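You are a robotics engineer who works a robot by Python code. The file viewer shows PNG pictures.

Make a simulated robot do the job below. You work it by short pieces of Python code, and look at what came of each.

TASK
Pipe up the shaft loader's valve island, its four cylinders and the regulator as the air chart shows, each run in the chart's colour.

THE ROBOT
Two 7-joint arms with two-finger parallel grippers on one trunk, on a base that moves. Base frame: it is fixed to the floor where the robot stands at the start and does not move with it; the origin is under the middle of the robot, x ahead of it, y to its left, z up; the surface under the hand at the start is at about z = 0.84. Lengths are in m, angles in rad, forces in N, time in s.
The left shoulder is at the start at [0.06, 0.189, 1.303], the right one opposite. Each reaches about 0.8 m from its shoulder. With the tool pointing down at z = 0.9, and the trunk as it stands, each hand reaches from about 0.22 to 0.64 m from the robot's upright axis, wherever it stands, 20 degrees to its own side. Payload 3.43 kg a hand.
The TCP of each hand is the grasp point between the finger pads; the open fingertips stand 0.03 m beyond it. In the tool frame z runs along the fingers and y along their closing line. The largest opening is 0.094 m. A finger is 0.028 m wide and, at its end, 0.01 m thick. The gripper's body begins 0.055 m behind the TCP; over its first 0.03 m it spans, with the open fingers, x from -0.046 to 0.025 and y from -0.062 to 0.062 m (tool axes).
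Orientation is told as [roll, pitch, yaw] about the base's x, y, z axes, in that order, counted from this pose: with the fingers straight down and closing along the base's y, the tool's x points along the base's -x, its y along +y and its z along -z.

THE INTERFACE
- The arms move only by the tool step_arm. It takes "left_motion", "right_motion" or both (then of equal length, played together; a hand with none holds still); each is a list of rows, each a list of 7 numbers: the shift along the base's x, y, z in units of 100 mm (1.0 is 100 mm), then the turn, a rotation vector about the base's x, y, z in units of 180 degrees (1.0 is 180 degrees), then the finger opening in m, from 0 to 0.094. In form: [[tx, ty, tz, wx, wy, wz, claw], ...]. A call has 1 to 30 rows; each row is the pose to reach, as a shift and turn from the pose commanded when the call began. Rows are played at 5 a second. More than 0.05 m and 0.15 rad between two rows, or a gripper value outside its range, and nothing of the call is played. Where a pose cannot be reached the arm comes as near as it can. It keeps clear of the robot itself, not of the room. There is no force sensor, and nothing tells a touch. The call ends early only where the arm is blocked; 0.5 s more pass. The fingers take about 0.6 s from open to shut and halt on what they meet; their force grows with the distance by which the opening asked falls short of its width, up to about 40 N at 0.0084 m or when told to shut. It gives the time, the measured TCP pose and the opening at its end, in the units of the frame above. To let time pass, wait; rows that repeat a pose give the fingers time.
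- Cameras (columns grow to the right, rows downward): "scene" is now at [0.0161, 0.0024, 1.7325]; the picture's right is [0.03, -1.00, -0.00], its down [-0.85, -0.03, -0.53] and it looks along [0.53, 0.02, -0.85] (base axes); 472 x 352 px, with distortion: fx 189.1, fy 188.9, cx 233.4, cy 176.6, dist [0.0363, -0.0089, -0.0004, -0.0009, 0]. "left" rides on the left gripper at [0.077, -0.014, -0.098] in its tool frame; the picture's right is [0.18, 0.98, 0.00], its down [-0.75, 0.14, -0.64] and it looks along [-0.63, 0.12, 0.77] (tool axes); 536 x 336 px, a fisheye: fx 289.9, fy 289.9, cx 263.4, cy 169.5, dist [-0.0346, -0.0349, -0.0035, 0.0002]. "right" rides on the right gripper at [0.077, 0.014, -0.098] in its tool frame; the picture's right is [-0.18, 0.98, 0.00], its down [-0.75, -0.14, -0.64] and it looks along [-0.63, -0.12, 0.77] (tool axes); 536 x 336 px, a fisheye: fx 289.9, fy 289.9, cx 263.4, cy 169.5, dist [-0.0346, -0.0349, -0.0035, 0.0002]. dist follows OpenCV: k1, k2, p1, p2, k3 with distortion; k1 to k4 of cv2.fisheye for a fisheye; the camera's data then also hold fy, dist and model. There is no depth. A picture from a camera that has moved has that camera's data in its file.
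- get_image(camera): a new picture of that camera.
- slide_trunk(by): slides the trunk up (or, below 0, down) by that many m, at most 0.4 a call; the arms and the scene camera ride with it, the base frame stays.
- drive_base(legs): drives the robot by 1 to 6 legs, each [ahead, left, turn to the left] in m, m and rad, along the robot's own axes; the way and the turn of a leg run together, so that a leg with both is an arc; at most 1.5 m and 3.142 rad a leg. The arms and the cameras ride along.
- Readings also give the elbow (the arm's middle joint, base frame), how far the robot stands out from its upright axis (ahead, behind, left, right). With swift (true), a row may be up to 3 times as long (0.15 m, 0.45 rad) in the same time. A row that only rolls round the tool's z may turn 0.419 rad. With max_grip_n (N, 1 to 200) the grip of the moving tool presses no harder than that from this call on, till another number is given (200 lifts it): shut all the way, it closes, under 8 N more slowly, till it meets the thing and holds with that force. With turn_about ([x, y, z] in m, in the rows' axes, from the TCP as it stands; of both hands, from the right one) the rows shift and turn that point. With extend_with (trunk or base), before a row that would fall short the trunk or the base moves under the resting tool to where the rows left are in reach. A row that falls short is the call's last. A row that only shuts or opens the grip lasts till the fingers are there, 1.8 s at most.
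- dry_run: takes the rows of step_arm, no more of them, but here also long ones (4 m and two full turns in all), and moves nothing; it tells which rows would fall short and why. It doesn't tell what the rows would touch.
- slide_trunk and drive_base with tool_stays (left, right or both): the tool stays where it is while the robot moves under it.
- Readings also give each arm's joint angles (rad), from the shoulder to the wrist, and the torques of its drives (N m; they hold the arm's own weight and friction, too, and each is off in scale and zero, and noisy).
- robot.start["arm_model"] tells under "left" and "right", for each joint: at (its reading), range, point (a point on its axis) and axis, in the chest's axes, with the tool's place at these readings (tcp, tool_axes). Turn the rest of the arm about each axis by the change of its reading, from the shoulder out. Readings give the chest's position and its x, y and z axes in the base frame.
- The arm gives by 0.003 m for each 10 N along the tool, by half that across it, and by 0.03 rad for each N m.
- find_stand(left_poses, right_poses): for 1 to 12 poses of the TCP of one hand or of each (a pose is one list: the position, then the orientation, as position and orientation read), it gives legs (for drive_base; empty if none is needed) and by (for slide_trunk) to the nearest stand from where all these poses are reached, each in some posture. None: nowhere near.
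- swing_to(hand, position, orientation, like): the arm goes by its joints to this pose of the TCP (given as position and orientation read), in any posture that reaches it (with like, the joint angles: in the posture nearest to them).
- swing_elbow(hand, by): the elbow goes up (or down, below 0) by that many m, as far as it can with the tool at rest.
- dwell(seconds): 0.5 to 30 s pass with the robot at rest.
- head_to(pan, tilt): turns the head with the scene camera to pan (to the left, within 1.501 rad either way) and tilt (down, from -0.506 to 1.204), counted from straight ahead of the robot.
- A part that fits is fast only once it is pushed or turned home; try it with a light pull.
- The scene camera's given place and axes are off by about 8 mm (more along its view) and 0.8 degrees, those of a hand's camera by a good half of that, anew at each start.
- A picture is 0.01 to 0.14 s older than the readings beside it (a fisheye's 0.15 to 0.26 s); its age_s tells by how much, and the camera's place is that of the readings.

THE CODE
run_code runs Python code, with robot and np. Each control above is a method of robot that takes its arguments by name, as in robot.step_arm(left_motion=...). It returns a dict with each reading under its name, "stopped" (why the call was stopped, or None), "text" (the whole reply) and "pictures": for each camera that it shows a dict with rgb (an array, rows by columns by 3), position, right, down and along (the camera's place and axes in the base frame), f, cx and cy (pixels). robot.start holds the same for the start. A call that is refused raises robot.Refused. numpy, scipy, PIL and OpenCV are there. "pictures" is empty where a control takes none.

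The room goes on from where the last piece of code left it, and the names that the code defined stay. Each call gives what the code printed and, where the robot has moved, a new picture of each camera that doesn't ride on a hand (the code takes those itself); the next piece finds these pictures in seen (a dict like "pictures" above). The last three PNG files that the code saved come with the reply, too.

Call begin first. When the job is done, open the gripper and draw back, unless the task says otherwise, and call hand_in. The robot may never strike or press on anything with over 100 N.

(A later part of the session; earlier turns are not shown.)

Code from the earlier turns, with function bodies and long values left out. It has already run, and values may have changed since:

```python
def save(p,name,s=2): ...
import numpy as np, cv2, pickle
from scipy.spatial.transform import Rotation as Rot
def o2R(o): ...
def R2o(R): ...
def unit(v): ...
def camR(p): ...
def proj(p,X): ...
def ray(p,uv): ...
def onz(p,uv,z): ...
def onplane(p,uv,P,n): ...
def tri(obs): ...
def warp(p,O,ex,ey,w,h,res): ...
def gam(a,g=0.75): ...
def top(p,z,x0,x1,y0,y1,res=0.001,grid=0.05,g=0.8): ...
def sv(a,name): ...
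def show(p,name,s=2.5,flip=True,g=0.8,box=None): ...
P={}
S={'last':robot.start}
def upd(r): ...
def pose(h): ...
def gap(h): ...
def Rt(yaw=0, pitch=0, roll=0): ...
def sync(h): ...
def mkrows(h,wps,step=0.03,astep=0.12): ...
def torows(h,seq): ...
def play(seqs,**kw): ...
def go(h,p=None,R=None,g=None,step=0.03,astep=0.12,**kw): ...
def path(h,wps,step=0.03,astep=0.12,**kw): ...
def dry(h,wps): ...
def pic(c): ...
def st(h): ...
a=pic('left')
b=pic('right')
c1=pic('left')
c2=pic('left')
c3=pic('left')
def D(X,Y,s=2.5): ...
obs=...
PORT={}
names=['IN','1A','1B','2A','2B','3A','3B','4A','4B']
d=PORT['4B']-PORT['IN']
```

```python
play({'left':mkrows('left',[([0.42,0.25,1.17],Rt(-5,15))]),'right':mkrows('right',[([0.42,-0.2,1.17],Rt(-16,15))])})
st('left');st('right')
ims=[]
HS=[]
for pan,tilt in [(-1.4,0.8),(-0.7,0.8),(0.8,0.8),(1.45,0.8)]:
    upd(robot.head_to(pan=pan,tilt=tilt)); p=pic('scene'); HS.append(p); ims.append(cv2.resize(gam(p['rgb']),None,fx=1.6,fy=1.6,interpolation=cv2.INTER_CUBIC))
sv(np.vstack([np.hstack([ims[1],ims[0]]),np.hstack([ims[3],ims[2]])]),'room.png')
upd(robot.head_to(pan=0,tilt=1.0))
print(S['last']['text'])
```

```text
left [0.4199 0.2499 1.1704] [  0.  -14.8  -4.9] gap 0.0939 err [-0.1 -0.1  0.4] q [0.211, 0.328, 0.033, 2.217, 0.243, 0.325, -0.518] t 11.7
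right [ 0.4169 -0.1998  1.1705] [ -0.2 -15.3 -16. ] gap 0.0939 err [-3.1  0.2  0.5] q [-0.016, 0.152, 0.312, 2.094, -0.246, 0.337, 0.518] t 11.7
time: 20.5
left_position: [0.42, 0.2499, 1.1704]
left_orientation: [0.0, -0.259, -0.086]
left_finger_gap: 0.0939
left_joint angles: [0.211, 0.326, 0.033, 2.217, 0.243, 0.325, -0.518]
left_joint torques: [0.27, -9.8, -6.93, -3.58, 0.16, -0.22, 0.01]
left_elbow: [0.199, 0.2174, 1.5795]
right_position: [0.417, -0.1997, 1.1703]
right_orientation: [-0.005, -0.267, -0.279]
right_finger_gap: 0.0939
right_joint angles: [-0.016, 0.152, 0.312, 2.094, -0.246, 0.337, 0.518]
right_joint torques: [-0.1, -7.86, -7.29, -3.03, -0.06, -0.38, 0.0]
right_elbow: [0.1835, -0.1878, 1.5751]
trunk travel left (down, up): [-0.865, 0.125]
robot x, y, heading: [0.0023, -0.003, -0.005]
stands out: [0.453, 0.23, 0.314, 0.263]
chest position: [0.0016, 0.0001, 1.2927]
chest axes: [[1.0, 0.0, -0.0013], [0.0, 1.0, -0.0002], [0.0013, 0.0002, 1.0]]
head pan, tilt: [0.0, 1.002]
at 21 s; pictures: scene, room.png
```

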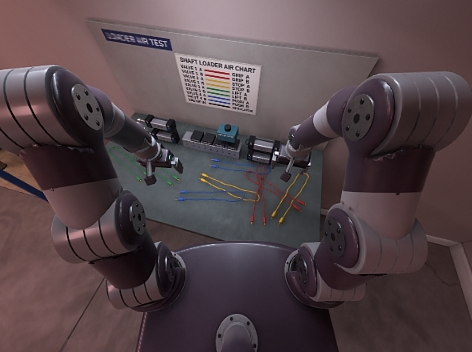

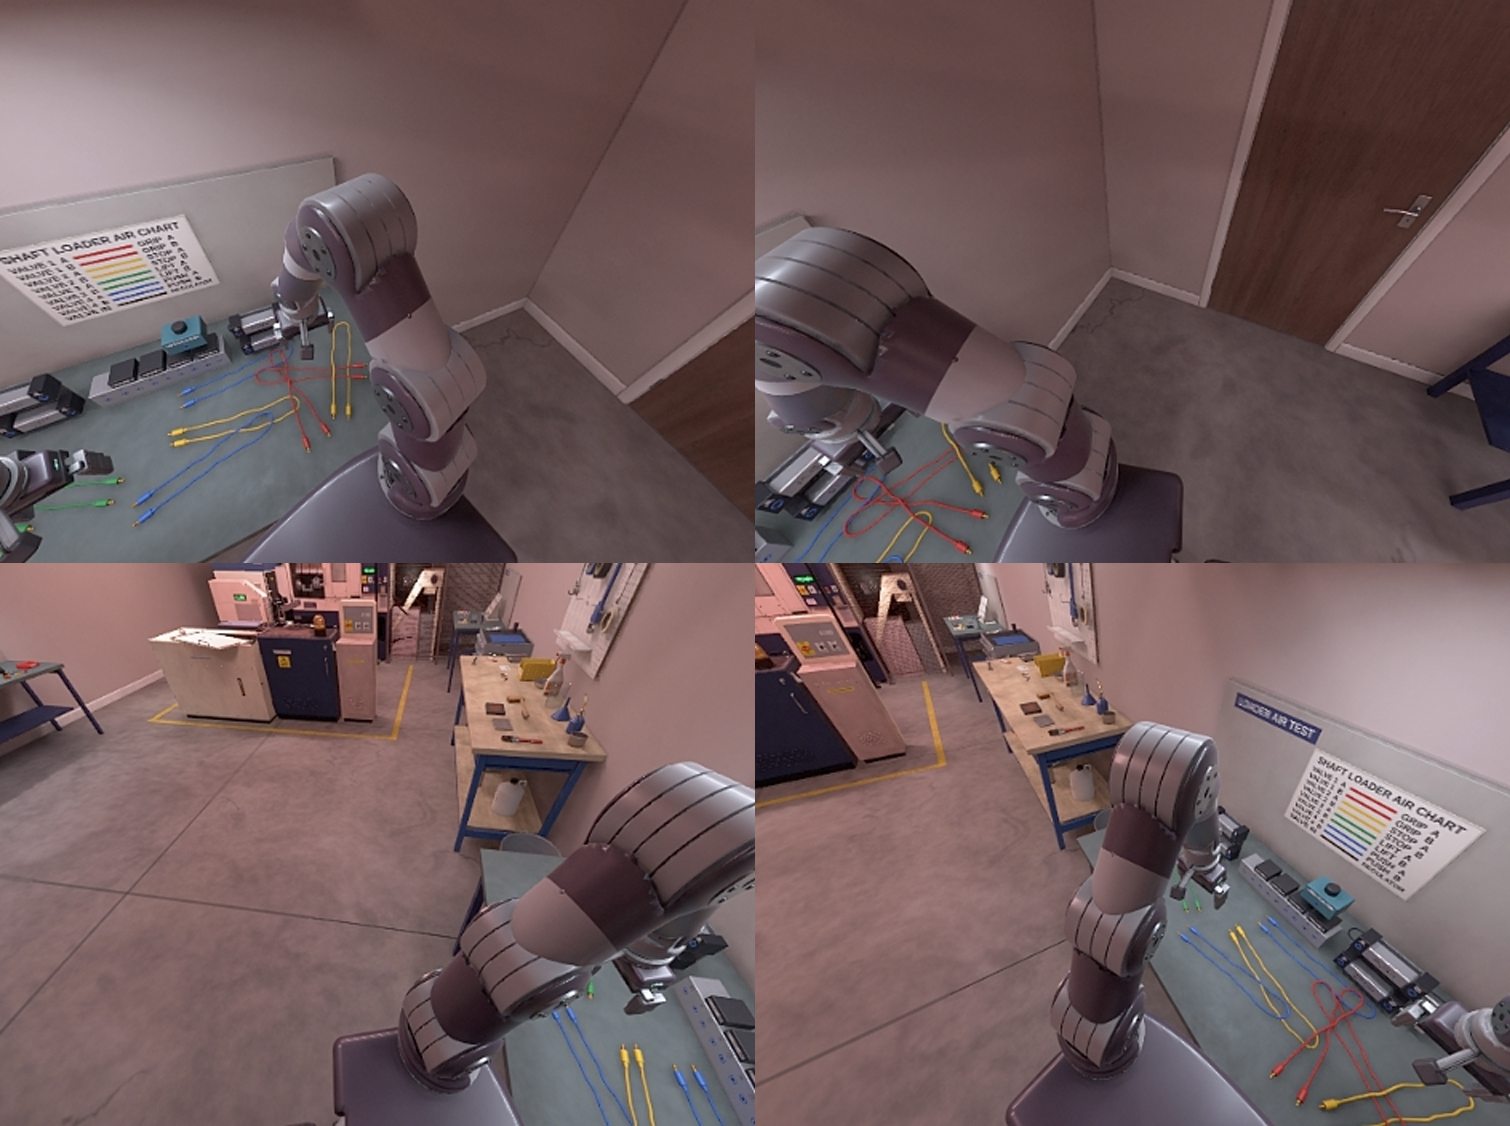

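```python
TH=np.radians(-16.2)
def B(u,v,z): return np.array([u*np.cos(TH)-v*np.sin(TH),u*np.sin(TH)+v*np.cos(TH),z])
def iB(X): return np.array([X[0]*np.cos(TH)+X[1]*np.sin(TH),-X[0]*np.sin(TH)+X[1]*np.cos(TH),X[2]])
def Rb(yaw=0,pitch=0,roll=0): return Rt(np.degrees(TH)+yaw,pitch,roll)
CAL={'left':[c2,c3,a,c1],'right':[b]}
posesL=[(B(.52,.33,1.02),Rb(0,30)),(B(.58,.33,.96),Rb(0,35)),(B(.58,.27,.96),Rb(-20,45)),(B(.56,.22,1.0),Rb(-25,30,-10)),(B(.56,.42,.97),Rb(15,40,15)),(B(.53,.42,1.05),Rb(-15,20,0))]
for w in posesL: print(dry('left',[w]))
posesR=[(B(.52,.05,1.02),Rb(0,30)),(B(.58,.03,.96),Rb(0,35)),(B(.58,.1,.96),Rb(20,45)),(B(.56,.15,1.0),Rb(25,30,10)),(B(.56,-.03,.97),Rb(-10,40,-15)),(B(.53,-.05,1.05),Rb(20,20,0))]
for w in posesR: print(dry('right',[w]))
```

```text
every row is in reach
every row is in reach
every row is in reach
every row is in reach
every row is in reach
every row is in reach
every row is in reach
every row is in reach
every row is in reach
every row is in reach
every row is in reach
every row is in reach
at 21 s; pictures: scene
```

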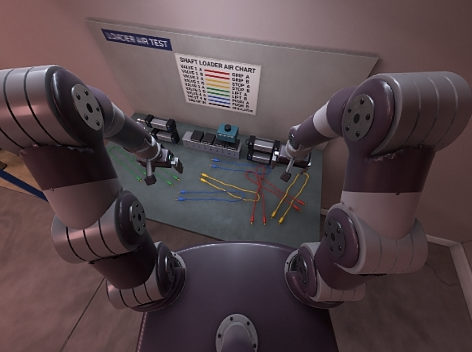

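```python
def sheet(ps,name,s=1.25,n=2):
    ims=[cv2.resize(gam(p['rgb'],.8),None,fx=s,fy=s,interpolation=cv2.INTER_CUBIC)[::-1,::-1] for p in ps]
    while len(ims)%n: ims.append(ims[0]*0)
    sv(np.vstack([np.hstack(ims[i:i+n]) for i in range(0,len(ims),n)]),name)
def settle(t=0.5): return upd(robot.dwell(seconds=t))
ps=[]
for w in posesL:
    go('left',*w); settle(); st('left'); ps.append(pic('left'))
CAL['left']+=ps; sheet(ps,'l.png')
go('left',B(.40,.45,1.13),Rb(0,15))
ps=[]
for w in posesR:
    go('right',*w); settle(); st('right'); ps.append(pic('right'))
CAL['right']+=ps; sheet(ps,'r.png')
```

```text
left [0.5916 0.1722 1.0195] [  0. -30. -16.] gap 0.0939 err [ 0.2  0.4 -0.5] q [0.028, 0.665, 0.738, 1.189, 1.286, 0.159, -1.552] t 23.3
left [0.6489 0.1554 0.9599] [  0.2 -35.  -16.1] gap 0.0939 err [-0.1  0.3 -0.1] q [-0.002, 0.99, 0.707, 0.812, 1.333, 0.161, -1.56] t 24.8
left [0.6308 0.098  0.9612] [ -0.2 -45.  -35.9] gap 0.0939 err [-1.5  0.5  1.2] q [-0.01, 0.897, 1.115, 0.436, 1.548, 0.426, -2.012] t 26.6
left [0.5982 0.0554 1.001 ] [-10.1 -30.  -41.1] gap 0.0939 err [-0.9  0.4  1. ] q [-0.082, 0.897, 0.658, 0.88, 0.92, 0.576, -1.44] t 28.9
left [0.6539 0.2468 0.9692] [ 15.4 -39.9  -1.5] gap 0.0939 err [-1.  -0.3 -0.8] q [0.016, 0.937, 0.841, 0.735, 1.271, -0.253, -1.295] t 31.8
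left [0.6258 0.2559 1.0493] [  0.1 -20.1 -31.2] gap 0.0939 err [-0.3  0.4 -0.7] q [0.202, 1.206, -0.237, 1.395, 0.454, 0.559, -1.105] t 34.4
right [ 0.5109 -0.0942  1.0193] [ -0.2 -30.1 -16.2] gap 0.0939 err [-2.4  2.9 -0.7] q [-0.335, 0.265, 1.309, 1.018, -1.232, 0.316, 1.768] t 38.6
right [ 0.5638 -0.1329  0.9617] [ -0.1 -35.  -15.8] gap 0.0939 err [-1.5  0.1  1.7] q [-0.223, 0.565, 1.4, 0.585, -1.436, 0.284, 1.852] t 40.1
right [ 0.5832 -0.0656  0.9604] [ -0.1 -45.    3.7] gap 0.0939 err [-1.7  0.2  0.4] q [-0.293, 0.639, 1.646, 0.155, -1.983, 0.175, 2.15] t 41.9
right [ 0.5764 -0.0129  0.9995] [  9.7 -30.1   8.9] gap 0.0939 err [-3.2 -0.7 -0.5] q [-0.291, 0.691, 0.866, 1.007, -1.918, -0.106, 2.04] t 44.2
right [ 0.5254 -0.1864  0.9695] [-15.1 -40.2 -26. ] gap 0.0939 err [-4.  -1.4 -0.5] q [-0.276, 0.74, 0.93, 1.121, -1.607, 0.656, 2.313] t 46.9
right [ 0.4917 -0.1953  1.0495] [ -0.1 -19.9   3.8] gap 0.0939 err [-3.3  0.6 -0.5] q [0.033, 0.503, 0.559, 1.721, -1.895, -0.035, 1.803] t 49.9
at 50 s; pictures: scene, l.png, r.png
```

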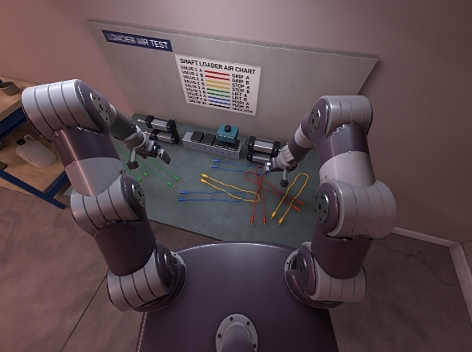

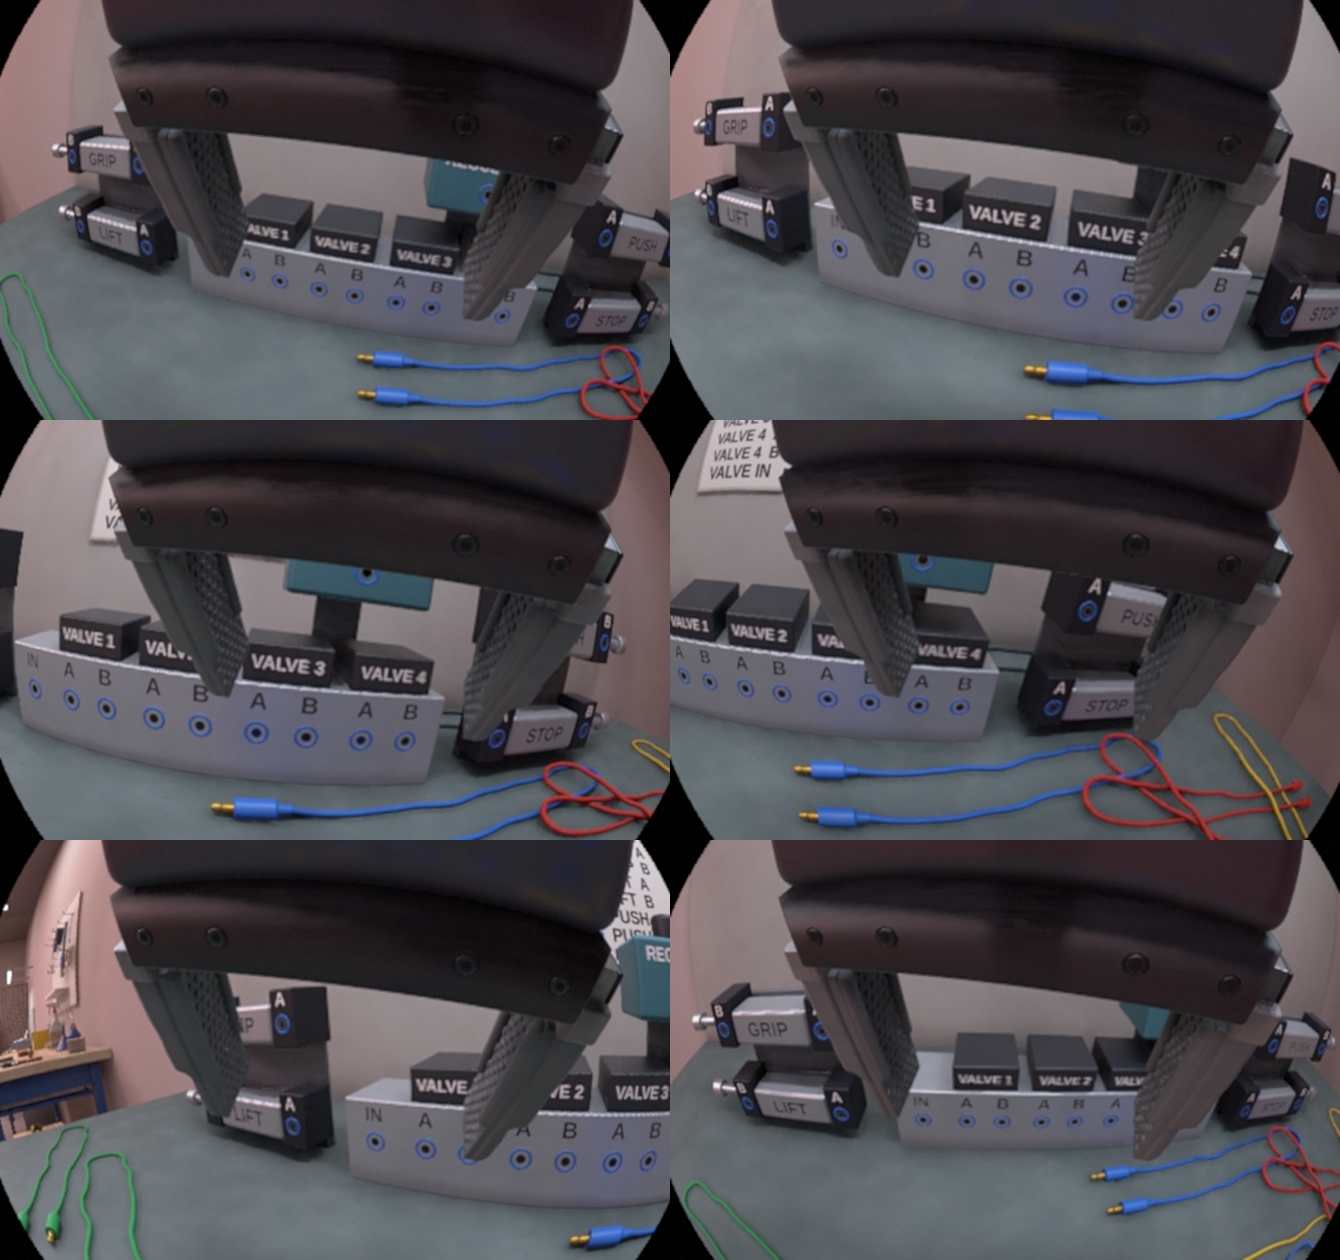

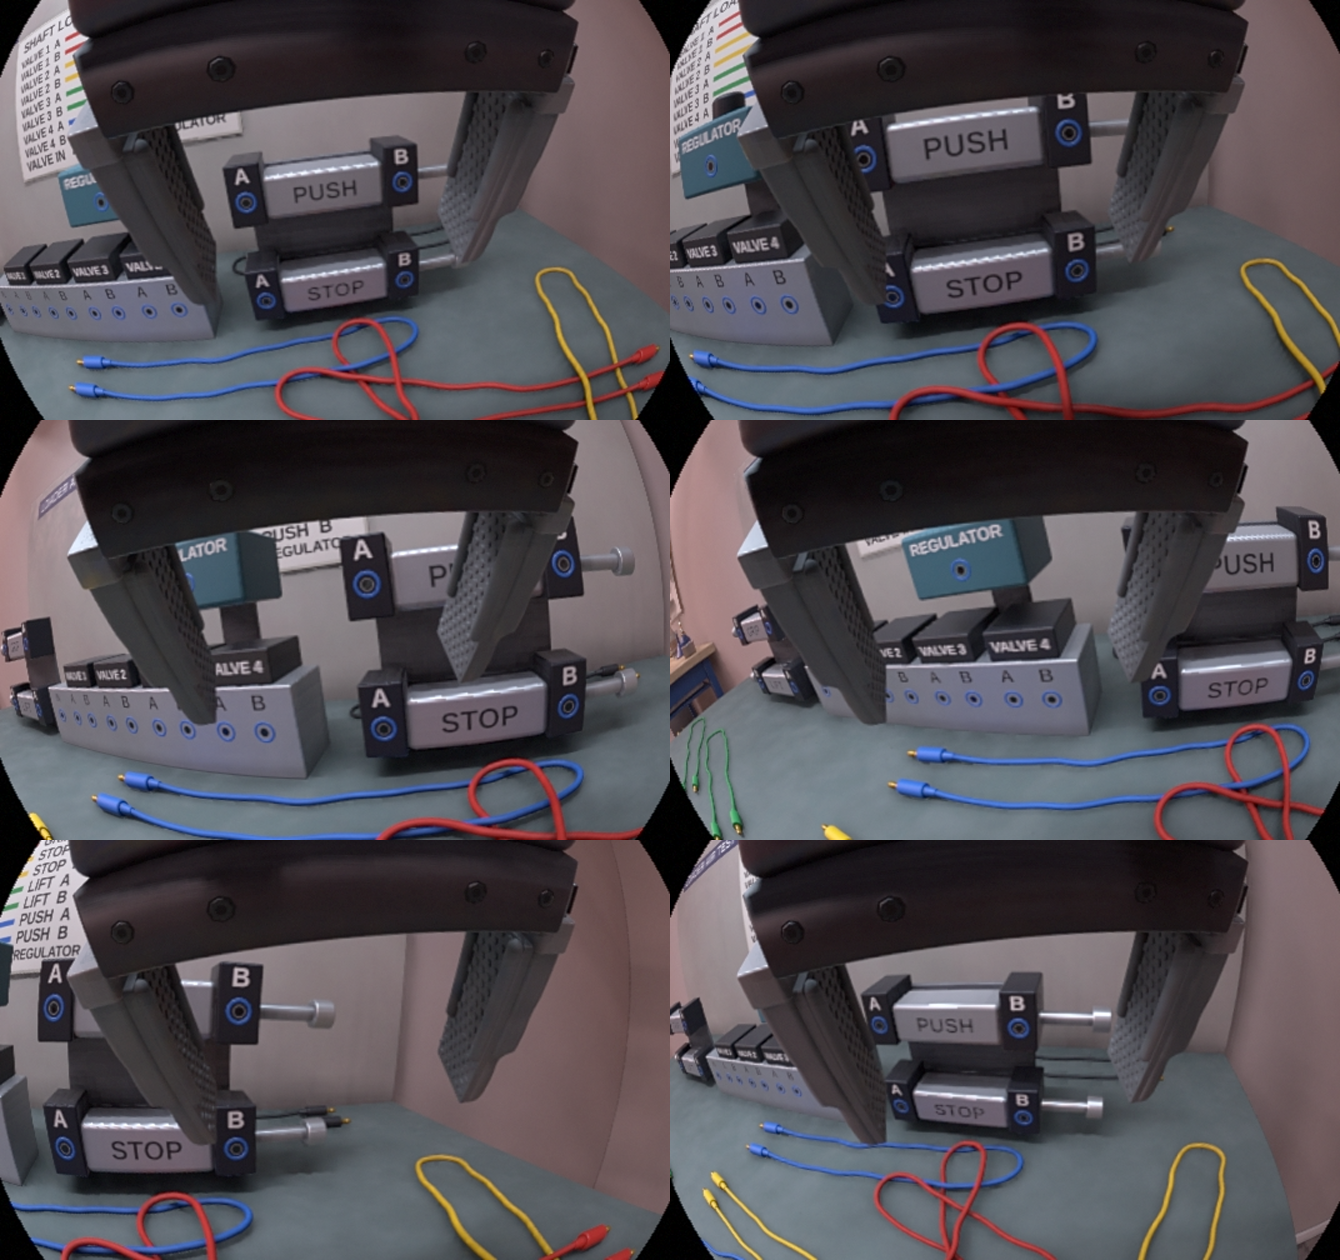

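```python
EU=B(1,0,0);EV=B(0,1,0);EZ=np.array([0,0,1.])
def patch(p,X,half=0.02,res=0.00025):
    n=int(round(2*half/res))+1
    return warp(p,X+EV*half+EZ*half,-EV,-EZ,n,n,res)
rows=[]
for p,ks in [(CAL['left'][5],['2A','2B','3A','LA','GA','IN']),(CAL['left'][6],['2A','2B','3A','3B','RG','SA']),(CAL['right'][3],['4A','4B','SA','SB','PA','PB']),(CAL['right'][4],['4A','4B','SA','SB','RG','PB'])]:
    rows.append(np.hstack([patch(p,PORT[k],0.025) for k in ks]))
sv(gam(np.vstack(rows)),'p.png')
for h in CAL:
    for p in CAL[h][-3:]:
        print(h,np.round(p['R'].T@(p['position']-p['tcp']),4),np.round(Rot.from_matrix(p['R'].T@camR(p)).as_rotvec(),4))
```

```text
left [ 0.0773 -0.0135 -0.0979] [-0.5784 -0.4791  1.3243]
left [ 0.0753 -0.0127 -0.0977] [-0.5817 -0.4814  1.324 ]
left [ 0.0769 -0.0124 -0.0966] [-0.5825 -0.4807  1.3229]
right [ 0.0769  0.0145 -0.0994] [-0.5051 -0.6087  1.6777]
right [ 0.0755  0.0144 -0.0986] [-0.5065 -0.608   1.6779]
right [ 0.0764  0.0143 -0.0978] [-0.5055 -0.6089  1.677 ]
at 50 s; pictures: p.png
```

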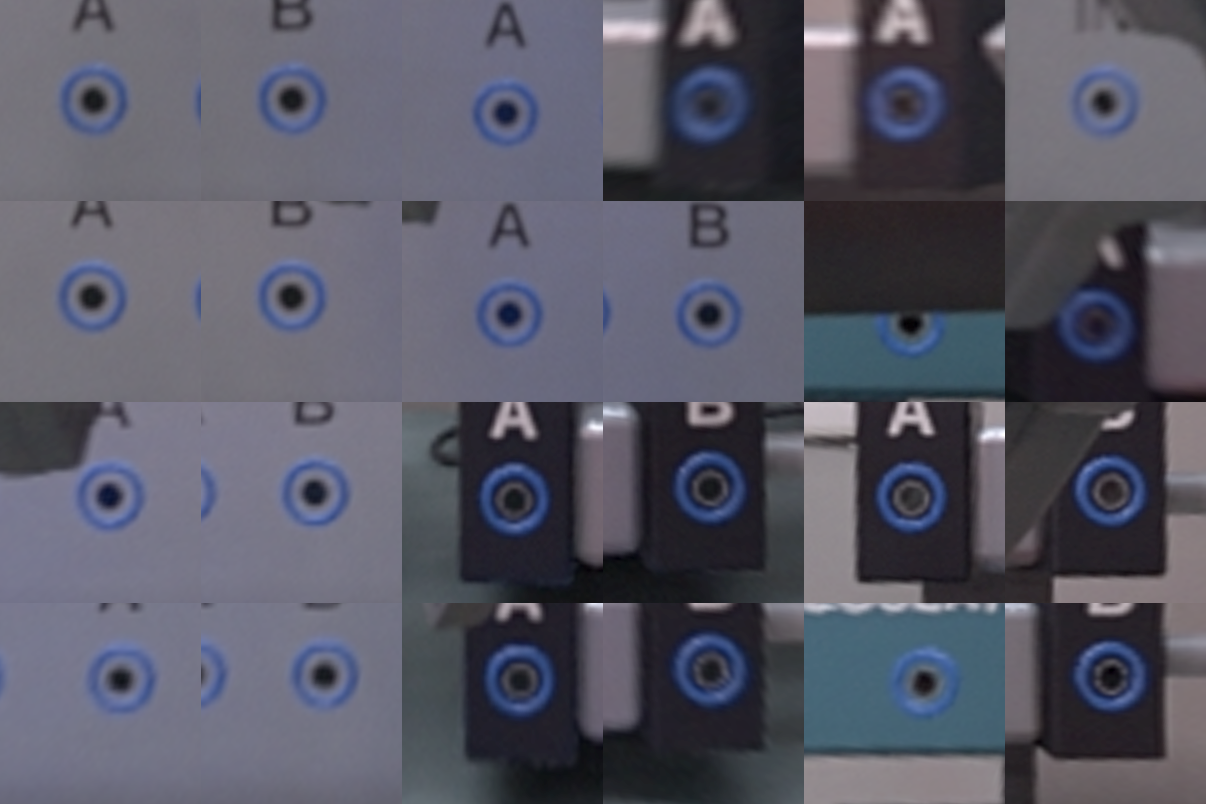

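```python
from scipy.optimize import least_squares
from scipy import ndimage as ndi
RES=0.00025
yy,xx=np.mgrid[-44:45,-44:45]*RES; rr=np.hypot(xx,yy)
TPL=ndi.gaussian_filter(((rr>0.0057)&(rr<0.0084)).astype(np.float32),3.5)
def ring(p,X,search=0.011):
    half=0.011+search
    uv=proj(p,X)
    if not(12<uv[0]<524 and 8<uv[1]<328): return None
    a=patch(p,X,half).astype(np.float32)
    bl=a[...,2]-0.75*a[...,1]-0.25*a[...,0]
    m=cv2.matchTemplate(bl,TPL,cv2.TM_CCOEFF_NORMED)
    i,j=np.unravel_index(m.argmax(),m.shape)
    if i in(0,m.shape[0]-1) or j in(0,m.shape[1]-1): return None
    di=0.5*(m[i-1,j]-m[i+1,j])/(m[i-1,j]-2*m[i,j]+m[i+1,j]); dj=0.5*(m[i,j-1]-m[i,j+1])/(m[i,j-1]-2*m[i,j]+m[i,j+1])
    c=(m.shape[0]-1)/2
    Y=X-EV*(j+dj-c)*RES-EZ*(i+di-c)*RES
    # every sector of the ring must show
    ang=np.linspace(0,2*np.pi,12,endpoint=False)
    v=ndi.map_coordinates(bl,[i+44+28*np.sin(ang),j+44+28*np.cos(ang)],order=1)
    o=np.median(ndi.map_coordinates(bl,[i+44+43*np.sin(ang),j+44+43*np.cos(ang)],order=1))
    return dict(uv=proj(p,Y),Y=Y,score=float(m[i,j]),full=float((v.min()-o)/max(np.median(v)-o,1e-3)),amp=float(np.median(v)-o))
def detect(ps,PORT,cor=lambda p:p,search=0.011):
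    out=[]
    for p in ps:
        q=cor(p)
        for k,X in PORT.items():
            d=X-q['position']
            if np.linalg.norm(d)>0.42 or unit(d)@EU<0.5: continue
            r=ring(q,X,search)
            if r and r['score']>0.68 and r['full']>0.5 and r['amp']>10: out.append((p,k,r['uv'],r['score']))
    return out
OB={h:detect(CAL[h],PORT) for h in CAL}
for h in OB:
    for p in CAL[h]: print(h,p['id'],[(k,round(s,2)) for q,k,uv,s in OB[h] if q is p])
```

```text
left 3 [('IN', 0.89), ('1A', 0.89), ('1B', 0.91), ('2A', 0.91), ('2B', 0.9), ('3A', 0.92), ('3B', 0.92), ('4A', 0.92), ('4B', 0.92), ('GA', 0.86), ('PA', 0.89), ('SA', 0.85)]
left 4 [('IN', 0.9), ('1A', 0.89), ('1B', 0.88), ('2A', 0.86), ('GA', 0.92), ('LA', 0.88), ('LB', 0.84)]
left 0 []
left 2 []
left 9 [('1A', 0.9), ('1B', 0.92), ('2A', 0.92), ('2B', 0.9), ('3A', 0.93), ('3B', 0.91), ('4B', 0.91), ('PA', 0.89), ('SA', 0.85)]
left 10 [('IN', 0.93), ('1B', 0.96), ('2A', 0.96), ('2B', 0.95), ('3A', 0.98), ('3B', 0.91), ('4B', 0.96), ('GA', 0.88), ('LA', 0.85), ('SA', 0.87)]
left 11 [('IN', 0.9), ('1A', 0.94), ('1B', 0.95), ('2A', 0.96), ('2B', 0.96), ('3A', 0.98), ('3B', 0.97), ('4A', 0.97), ('4B', 0.97), ('PB', 0.79), ('SA', 0.91)]
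left 12 [('1A', 0.87), ('1B', 0.9), ('2A', 0.93), ('2B', 0.93), ('3A', 0.95), ('3B', 0.93), ('4A', 0.94), ('4B', 0.94), ('PA', 0.93), ('SA', 0.9)]
left 13 [('IN', 0.95), ('1A', 0.96), ('2A', 0.97), ('2B', 0.94), ('3A', 0.98), ('3B', 0.93), ('GA', 0.91), ('LA', 0.89)]
left 14 [('IN', 0.89), ('1A', 0.89), ('1B', 0.88), ('2A', 0.88), ('2B', 0.84), ('3A', 0.86), ('GB', 0.84), ('LA', 0.86)]
right 1 [('4B', 0.84), ('PA', 0.93), ('PB', 0.94), ('SA', 0.89), ('SB', 0.88), ('RG', 0.83)]
right 15 [('3A', 0.86), ('3B', 0.88), ('4A', 0.89), ('4B', 0.92), ('PA', 0.97), ('PB', 0.96), ('SA', 0.94), ('SB', 0.92)]
right 16 [('3A', 0.84), ('4A', 0.92), ('4B', 0.94), ('PB', 0.98), ('SB', 0.97), ('RG', 0.88)]
right 17 [('3A', 0.9), ('3B', 0.9), ('4A', 0.93), ('4B', 0.97), ('PA', 0.99), ('PB', 0.98), ('SA', 0.98), ('SB', 0.96)]
right 18 [('2B', 0.83), ('3A', 0.89), ('3B', 0.92), ('4A', 0.92), ('4B', 0.94), ('PB', 0.96), ('SA', 0.97), ('SB', 0.94), ('RG', 0.93)]
right 19 [('PA', 0.98), ('PB', 0.99), ('SA', 0.97), ('SB', 0.97)]
right 20 [('PA', 0.92), ('PB', 0.96), ('SA', 0.87), ('SB', 0.9)]
at 50 s; pictures: none, as the robot has not moved
```

```python
NOM={}
for h in CAL:
    NOM[h]=(np.mean([p['R'].T@(p['position']-p['tcp']) for p in CAL[h]],0),Rot.from_matrix([p['R'].T@camR(p) for p in CAL[h]]).mean().as_matrix())
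def setpose(p,pos,R):
    q=dict(p); q['position']=pos; q['right'],q['down'],q['along']=R.T; return q
def corr(p,x,mode,dx=None):
    t,Rc=NOM[p['cam']]
    if mode=='cam': R=camR(p); pos=p['position']
    elif mode=='tcp': R=p['R']@Rc; pos=p['tcp']+p['R']@t
    else:
        R=Rot.from_matrix([camR(p),p['R']@Rc]).mean().as_matrix(); pos=(p['position']+p['tcp']+p['R']@t)/2
    pos=pos+R@x[:3]; R=R@Rot.from_rotvec(x[3:6]).as_matrix()
    if dx is not None: pos=pos+dx[:3]; R=Rot.from_rotvec(dx[3:]).as_matrix()@R
    return setpose(p,pos,R)
def ba(obs,mode,free=False,sp=0.0006,sr=0.001):
    ks=sorted({o[1] for o in obs}); ids=sorted({o[0]['id'] for o in obs})
    by={i:[o for o in obs if o[0]['id']==i] for i in ids}
    x0=np.concatenate([np.zeros(12)]+[PORT[k] for k in ks]+([np.zeros(6*len(ids))] if free else []))
    n=12+3*len(ks)
    def f(x,raw=False):
        r=[]
        for a,i in enumerate(ids):
            p=by[i][0][0]; q=corr(p,x[:6] if p['cam']=='left' else x[6:12],mode,x[n+6*a:n+6*a+6] if free else None)
            X=np.array([x[12+3*ks.index(o[1]):15+3*ks.index(o[1])] for o in by[i]])
            r.append((proj(q,X)-np.array([o[2] for o in by[i]])).ravel())
        r=np.concatenate(r)
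        if raw: return r
        pr=[x[:12]/np.array([.004]*3+[.008]*3+[.004]*3+[.008]*3),(x[12:n]-x0[12:n])/0.02]
        if free: pr.append(x[n:]/np.tile([sp]*3+[sr]*3,len(ids)))
        return np.concatenate([r/0.2]+pr)
    s=least_squares(f,x0,x_scale=0.001)
    r=f(s.x,True); print(mode,free,'rms px',np.sqrt((r**2).mean()).round(3),'L',np.round(s.x[:6]*1000,1),'R',np.round(s.x[6:12]*1000,1))
    if free: print(' pose dev',np.round(s.x[n:].reshape(-1,6).std(0)*1000,2))
    return s.x,{k:s.x[12+3*i:15+3*i] for i,k in enumerate(ks)},s
for mode in ['cam','tcp','avg']:
    ba(OB['left']+OB['right'],mode)
x,PP,s=ba(OB['left']+OB['right'],'cam',True)
x,PP,s=ba(OB['left']+OB['right'],'avg',True)
for k in PP: print(k,np.round(iB(PP[k]),4))
print(np.sqrt(np.diag(np.linalg.inv(s.jac.T@s.jac)))[:15]*1000)
```

```text
cam False rms px 0.428 L [ 2.7  2.7  2.3 -5.8  9.6 -3.1] R [ -1.2  -7.1   8.6 -13.7  -0.8   1.1]
tcp False rms px 0.481 L [ 3.1  3.5  2.8 -1.5  2.8 -9.5] R [  0.2  -7.9   8.  -16.5  -5.8   2.3]
avg False rms px 0.281 L [ 2.9  3.1  2.5 -3.6  6.2 -6.3] R [ -0.5  -7.5   8.3 -15.   -3.3   1.7]
cam True rms px 0.052 L [ 4.1  2.5  2.2 -3.3  4.1 -6.7] R [ -0.9  -7.4   7.8 -12.7  -2.1   1.9]
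 pose dev [0.61 0.49 0.4  0.5  0.31 0.33]
avg True rms px 0.049 L [ 3.9  3.2  2.4 -2.9  3.3 -7.4] R [ -0.3  -6.7   7.8 -12.6  -3.3   1.2]
 pose dev [0.46 0.27 0.37 0.42 0.26 0.2 ]
1A [0.691  0.4438 0.8794]
1B [0.6906 0.4097 0.8793]
2A [0.6898 0.3706 0.8794]
2B [0.6892 0.3365 0.8794]
3A [0.6885 0.2975 0.8794]
3B [0.6881 0.2636 0.8793]
4A [0.6874 0.2246 0.8794]
4B [0.687  0.1907 0.8793]
GA [0.6925 0.5738 0.9749]
GB [0.6882 0.6972 0.9784]
IN [0.6915 0.4868 0.8796]
LA [0.6927 0.5739 0.8797]
LB [0.6886 0.7005 0.8845]
PA [0.6856 0.1037 0.9741]
PB [ 0.6839 -0.0262  0.9739]
RG [0.6872 0.2382 0.9945]
SA [0.6857 0.1038 0.8792]
SB [ 0.6841 -0.0261  0.8789]
[0.73126111 1.30697144 0.63161934 1.52836908 1.84879184 1.39286692
 0.78192736 1.33412791 0.66798667 1.58498783 1.9755201  1.49328737
 0.93316916 0.9300924  1.38355545]
at 50 s; pictures: none, as the robot has not moved
```

```python
MOD={'IN':(.148,0),'1A':(.105,0),'1B':(.071,0),'2A':(.032,0),'2B':(-.002,0),'3A':(-.041,0),'3B':(-.075,0),'4A':(-.114,0),'4B':(-.148,0),
'SA':(-.235,0),'SB':(-.365,0),'LA':(.235,0),'LB':(.365,0),'PA':(-.235,.095),'PB':(-.365,.095),'GA':(.235,.095),'GB':(.365,.095),'RG':(-.1005,.115)}
def ba2(obs,sp=0.0005,sr=0.0006):
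    ids=sorted({o[0]['id'] for o in obs}); by={i:[o for o in obs if o[0]['id']==i] for i in ids}
    x0=np.concatenate([np.zeros(12),[*PP['2B'],TH],np.zeros(4),np.zeros(6*len(ids))]); n=20
    def pts(x,k):
        th=x[15]; v,z=MOD[k]; u=0
        if k=='RG': u,v,z=x[16],v+x[17],z+x[18]
        if k[0] in 'SLPG': u=x[19]
        return x[12:15]+np.array([u*np.cos(th)-v*np.sin(th),u*np.sin(th)+v*np.cos(th),z])
    def f(x,raw=False):
        r=[]
        for a,i in enumerate(ids):
            p=by[i][0][0]; q=corr(p,x[:6] if p['cam']=='left' else x[6:12],'avg',x[n+6*a:n+6*a+6])
            r.append((proj(q,np.array([pts(x,o[1]) for o in by[i]]))-np.array([o[2] for o in by[i]])).ravel())
        r=np.concatenate(r)
        if raw: return r
        return np.concatenate([r/0.08,x[:12]/np.array([.005]*3+[.008]*3+[.005]*3+[.008]*3),x[n:]/np.tile([sp]*3+[sr]*3,len(ids))])
    s=least_squares(f,x0,x_scale=0.001); x=s.x
    print('rms',np.sqrt((f(x,True)**2).mean()),'L',np.round(x[:6]*1000,1),'R',np.round(x[6:12]*1000,1),'origin',x[12:15],np.degrees(x[15]),x[16:20]*1000)
    print(' pose dev',np.round(x[n:].reshape(-1,6).std(0)*1000,2)); print(np.round(np.sqrt(np.diag(np.linalg.inv(s.jac.T@s.jac)))[:20]*1000,2))
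    return x
x=ba2(OB['left']+OB['right'])
MX={'left':x[:6].copy(),'right':x[6:12].copy()}
ORG=x[12:15].copy(); TH=x[15]; RGOFF=x[16:19].copy()
# bench frame: origin in the port plane at the middle of the island; z stays absolute
def B(u,v,z): return np.array([ORG[0]+u*np.cos(TH)-v*np.sin(TH),ORG[1]+u*np.sin(TH)+v*np.cos(TH),z])
def iB(X):
    d=np.asarray(X)-ORG; return np.array([d[0]*np.cos(TH)+d[1]*np.sin(TH),-d[0]*np.sin(TH)+d[1]*np.cos(TH),X[2]])
def setframe():
    global EU,EV,PORT
    EU=np.array([np.cos(TH),np.sin(TH),0]);EV=np.array([-np.sin(TH),np.cos(TH),0])
    PORT={k:B(0,v,ORG[2]+z) for k,(v,z) in MOD.items()}
    PORT['RG']=PORT['RG']+EU*RGOFF[0]+EV*RGOFF[1]+EZ*RGOFF[2]
setframe()
def C(p): return corr(p,MX[p['cam']],'avg') if p['cam']!='scene' else p
def topB(p,z,u0,u1,v0,v1,res=0.001,grid=0.05,g=0.8):
    w=int(round((v1-v0)/res)); h=int(round((u1-u0)/res))
    a=gam(warp(p,B(u1,v1,z),-EV,-EU,w,h,res),g).copy()
    if grid:
        for x in np.arange(np.ceil(u0/grid)*grid,u1,grid):
            i=int(round((u1-x)/res)); cv2.putText(a,'%.2f'%x,(0,i+4),0,0.4,(255,255,255),1)
            for y in np.arange(np.ceil(v0/grid)*grid,v1,grid):
                j=int(round((v1-y)/res)); cv2.drawMarker(a,(j,i),(255,255,255),cv2.MARKER_CROSS,5,1)
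        for y in np.arange(np.ceil(v0/grid)*grid,v1,grid):
            j=int(round((v1-y)/res)); cv2.putText(a,'%.2f'%y,(j-16,12),0,0.4,(255,255,255),1)
    return a
ims=[topB(C(p),0.846,-0.10,-0.02,-0.12,0.0,0.0002,0.01) for p in [CAL['left'][5],CAL['left'][6],CAL['left'][7],CAL['right'][3],CAL['right'][4],CAL['left'][4]]]
sv(np.vstack([np.hstack(ims[i:i+2]) for i in (0,2,4)]),'p.png')
print(iB(np.zeros(3)))
```

```text
rms 0.050420527445559825 L [ 4.1  3.1  2.9 -2.1  2.9 -9.1] R [ -0.5  -6.5   7.9 -12.6  -3.1  -0.2] origin [0.75643267 0.13283369 0.87907404] -16.984845334942918 [-0.39591903  0.2690263   0.22796389  0.01280337]
 pose dev [0.54 0.32 0.44 0.63 0.35 0.44]
[0.5  0.98 0.48 0.58 1.04 0.39 0.5  0.98 0.49 0.64 1.06 0.4  0.51 0.58
 0.93 1.04 0.32 0.24 0.08 0.05]
[-0.68463542 -0.34800792  0.        ]
at 50 s; pictures: p.png
```

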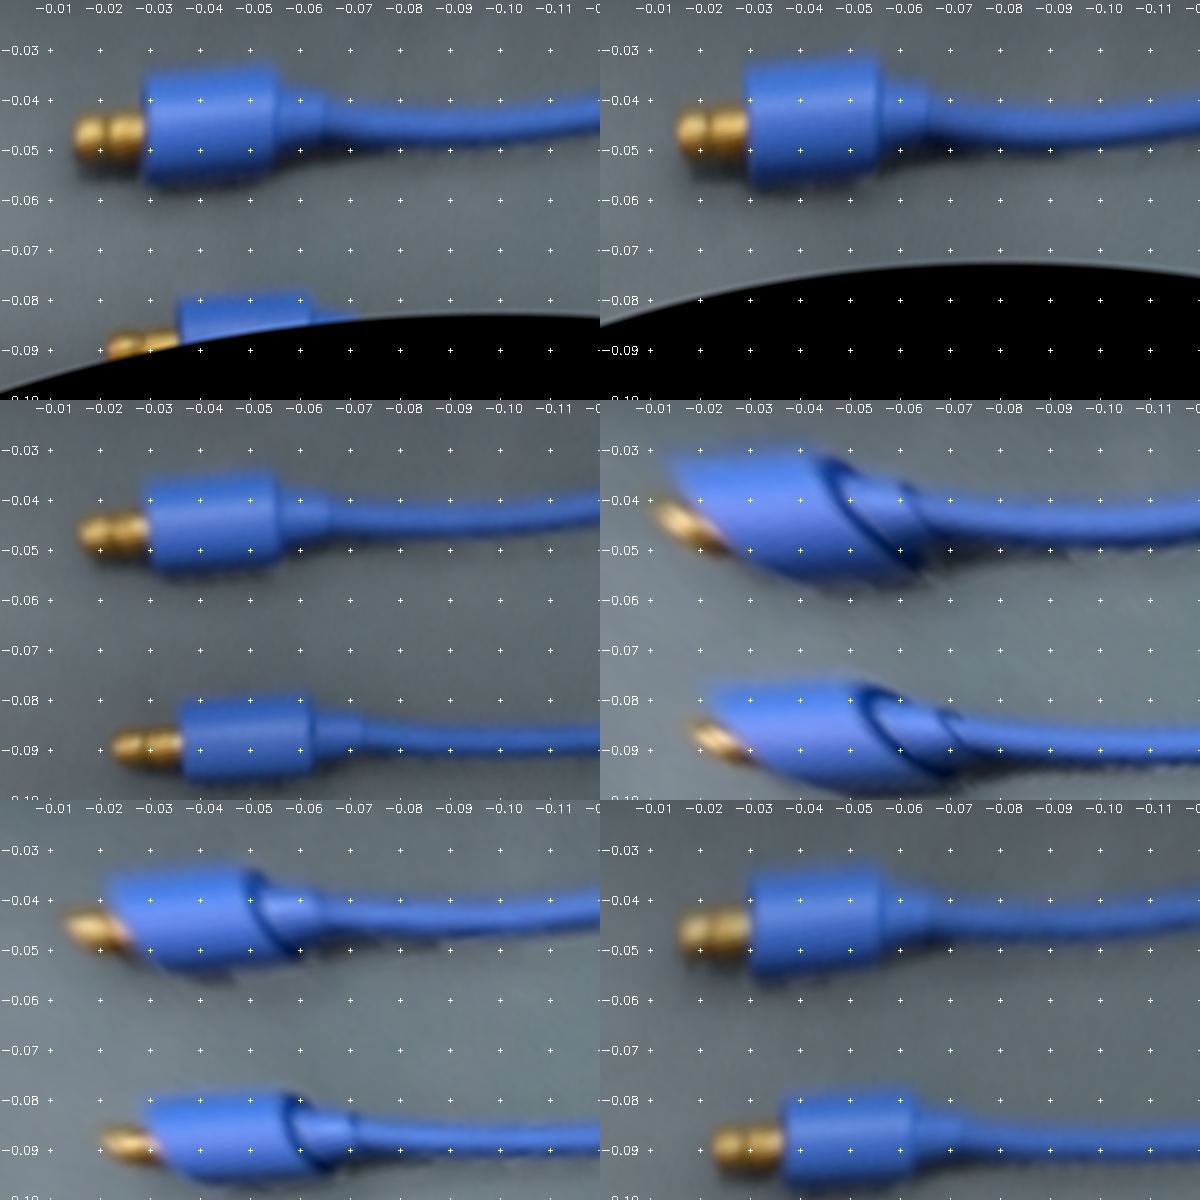

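```python
print(dry('right',[(B(-0.08,-0.48,1.12),Rb(0,15))]))
go('right',B(-0.08,-0.48,1.12),Rb(0,15)); settle(); st('right'); s1=pic('right'); show(s1,'r1.png')
sv(topB(C(s1),0.845,-0.15,0.27,-0.70,-0.1,0.0005),'t1.png')
```

```text
right hand would fall short: row 1 (row 1: joint 5 at its end (1 is at the shoulder); short by 0.088 m and 0.244 rad; another posture of the arm reaches the last pose; with extend_with the robot looks for a place from which the rows are in reach)
OFF right [-0.0314  0.0686 -0.0453] 0.242
time: 51.4
left_position: [0.5084, 0.3226, 1.1294]
left_orientation: [0.001, -0.26, -0.289]
left_finger_gap: 0.0939
left_joint angles: [0.358, 0.738, -0.094, 1.838, 0.349, 0.473, -0.942]
left_joint torques: [0.19, -13.89, -8.57, -4.01, 0.2, -0.12, 0.01]
left_elbow: [0.2765, 0.27, 1.5226]
right_position: [0.5083, -0.2343, 1.0747]
right_orientation: [0.006, -0.322, -0.064]
right_finger_gap: 0.0939
right_joint angles: [0.113, 0.88, -0.234, 2.093, -2.855, -0.082, 2.81]
right_joint torques: [-0.27, -13.05, -7.14, -2.5, -0.04, 0.24, 0.03]
right_elbow: [0.3035, -0.2119, 1.5036]
right hand out of reach, approached as far as the arm can: row 2 (row 2: joint 5 at its end (1 is at the shoulder); short by 0.006 m and 0.017 rad)
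right joints allow a turn about the tool's z of: [0.175, -5.76]
trunk travel left (down, up): [-0.87, 0.12]
robot x, y, heading: [0.0023, -0.003, -0.005]
stands out: [0.545, 0.23, 0.391, 0.297]
chest position: [0.0034, 0.0005, 1.2976]
chest axes: [[1.0, 0.0, -0.0022], [0.0, 1.0, -0.0003], [0.0022, 0.0003, 1.0]]
head pan, tilt: [0.0, 1.002]
right [ 0.5081 -0.2343  1.0749] [  0.3 -18.5  -3.8] gap 0.0939 err [-0.2  0.   0.2] q [0.113, 0.878, -0.232, 2.094, -2.855, -0.082, 2.812] t 51.9
at 52 s; pictures: scene, r1.png, t1.png
```

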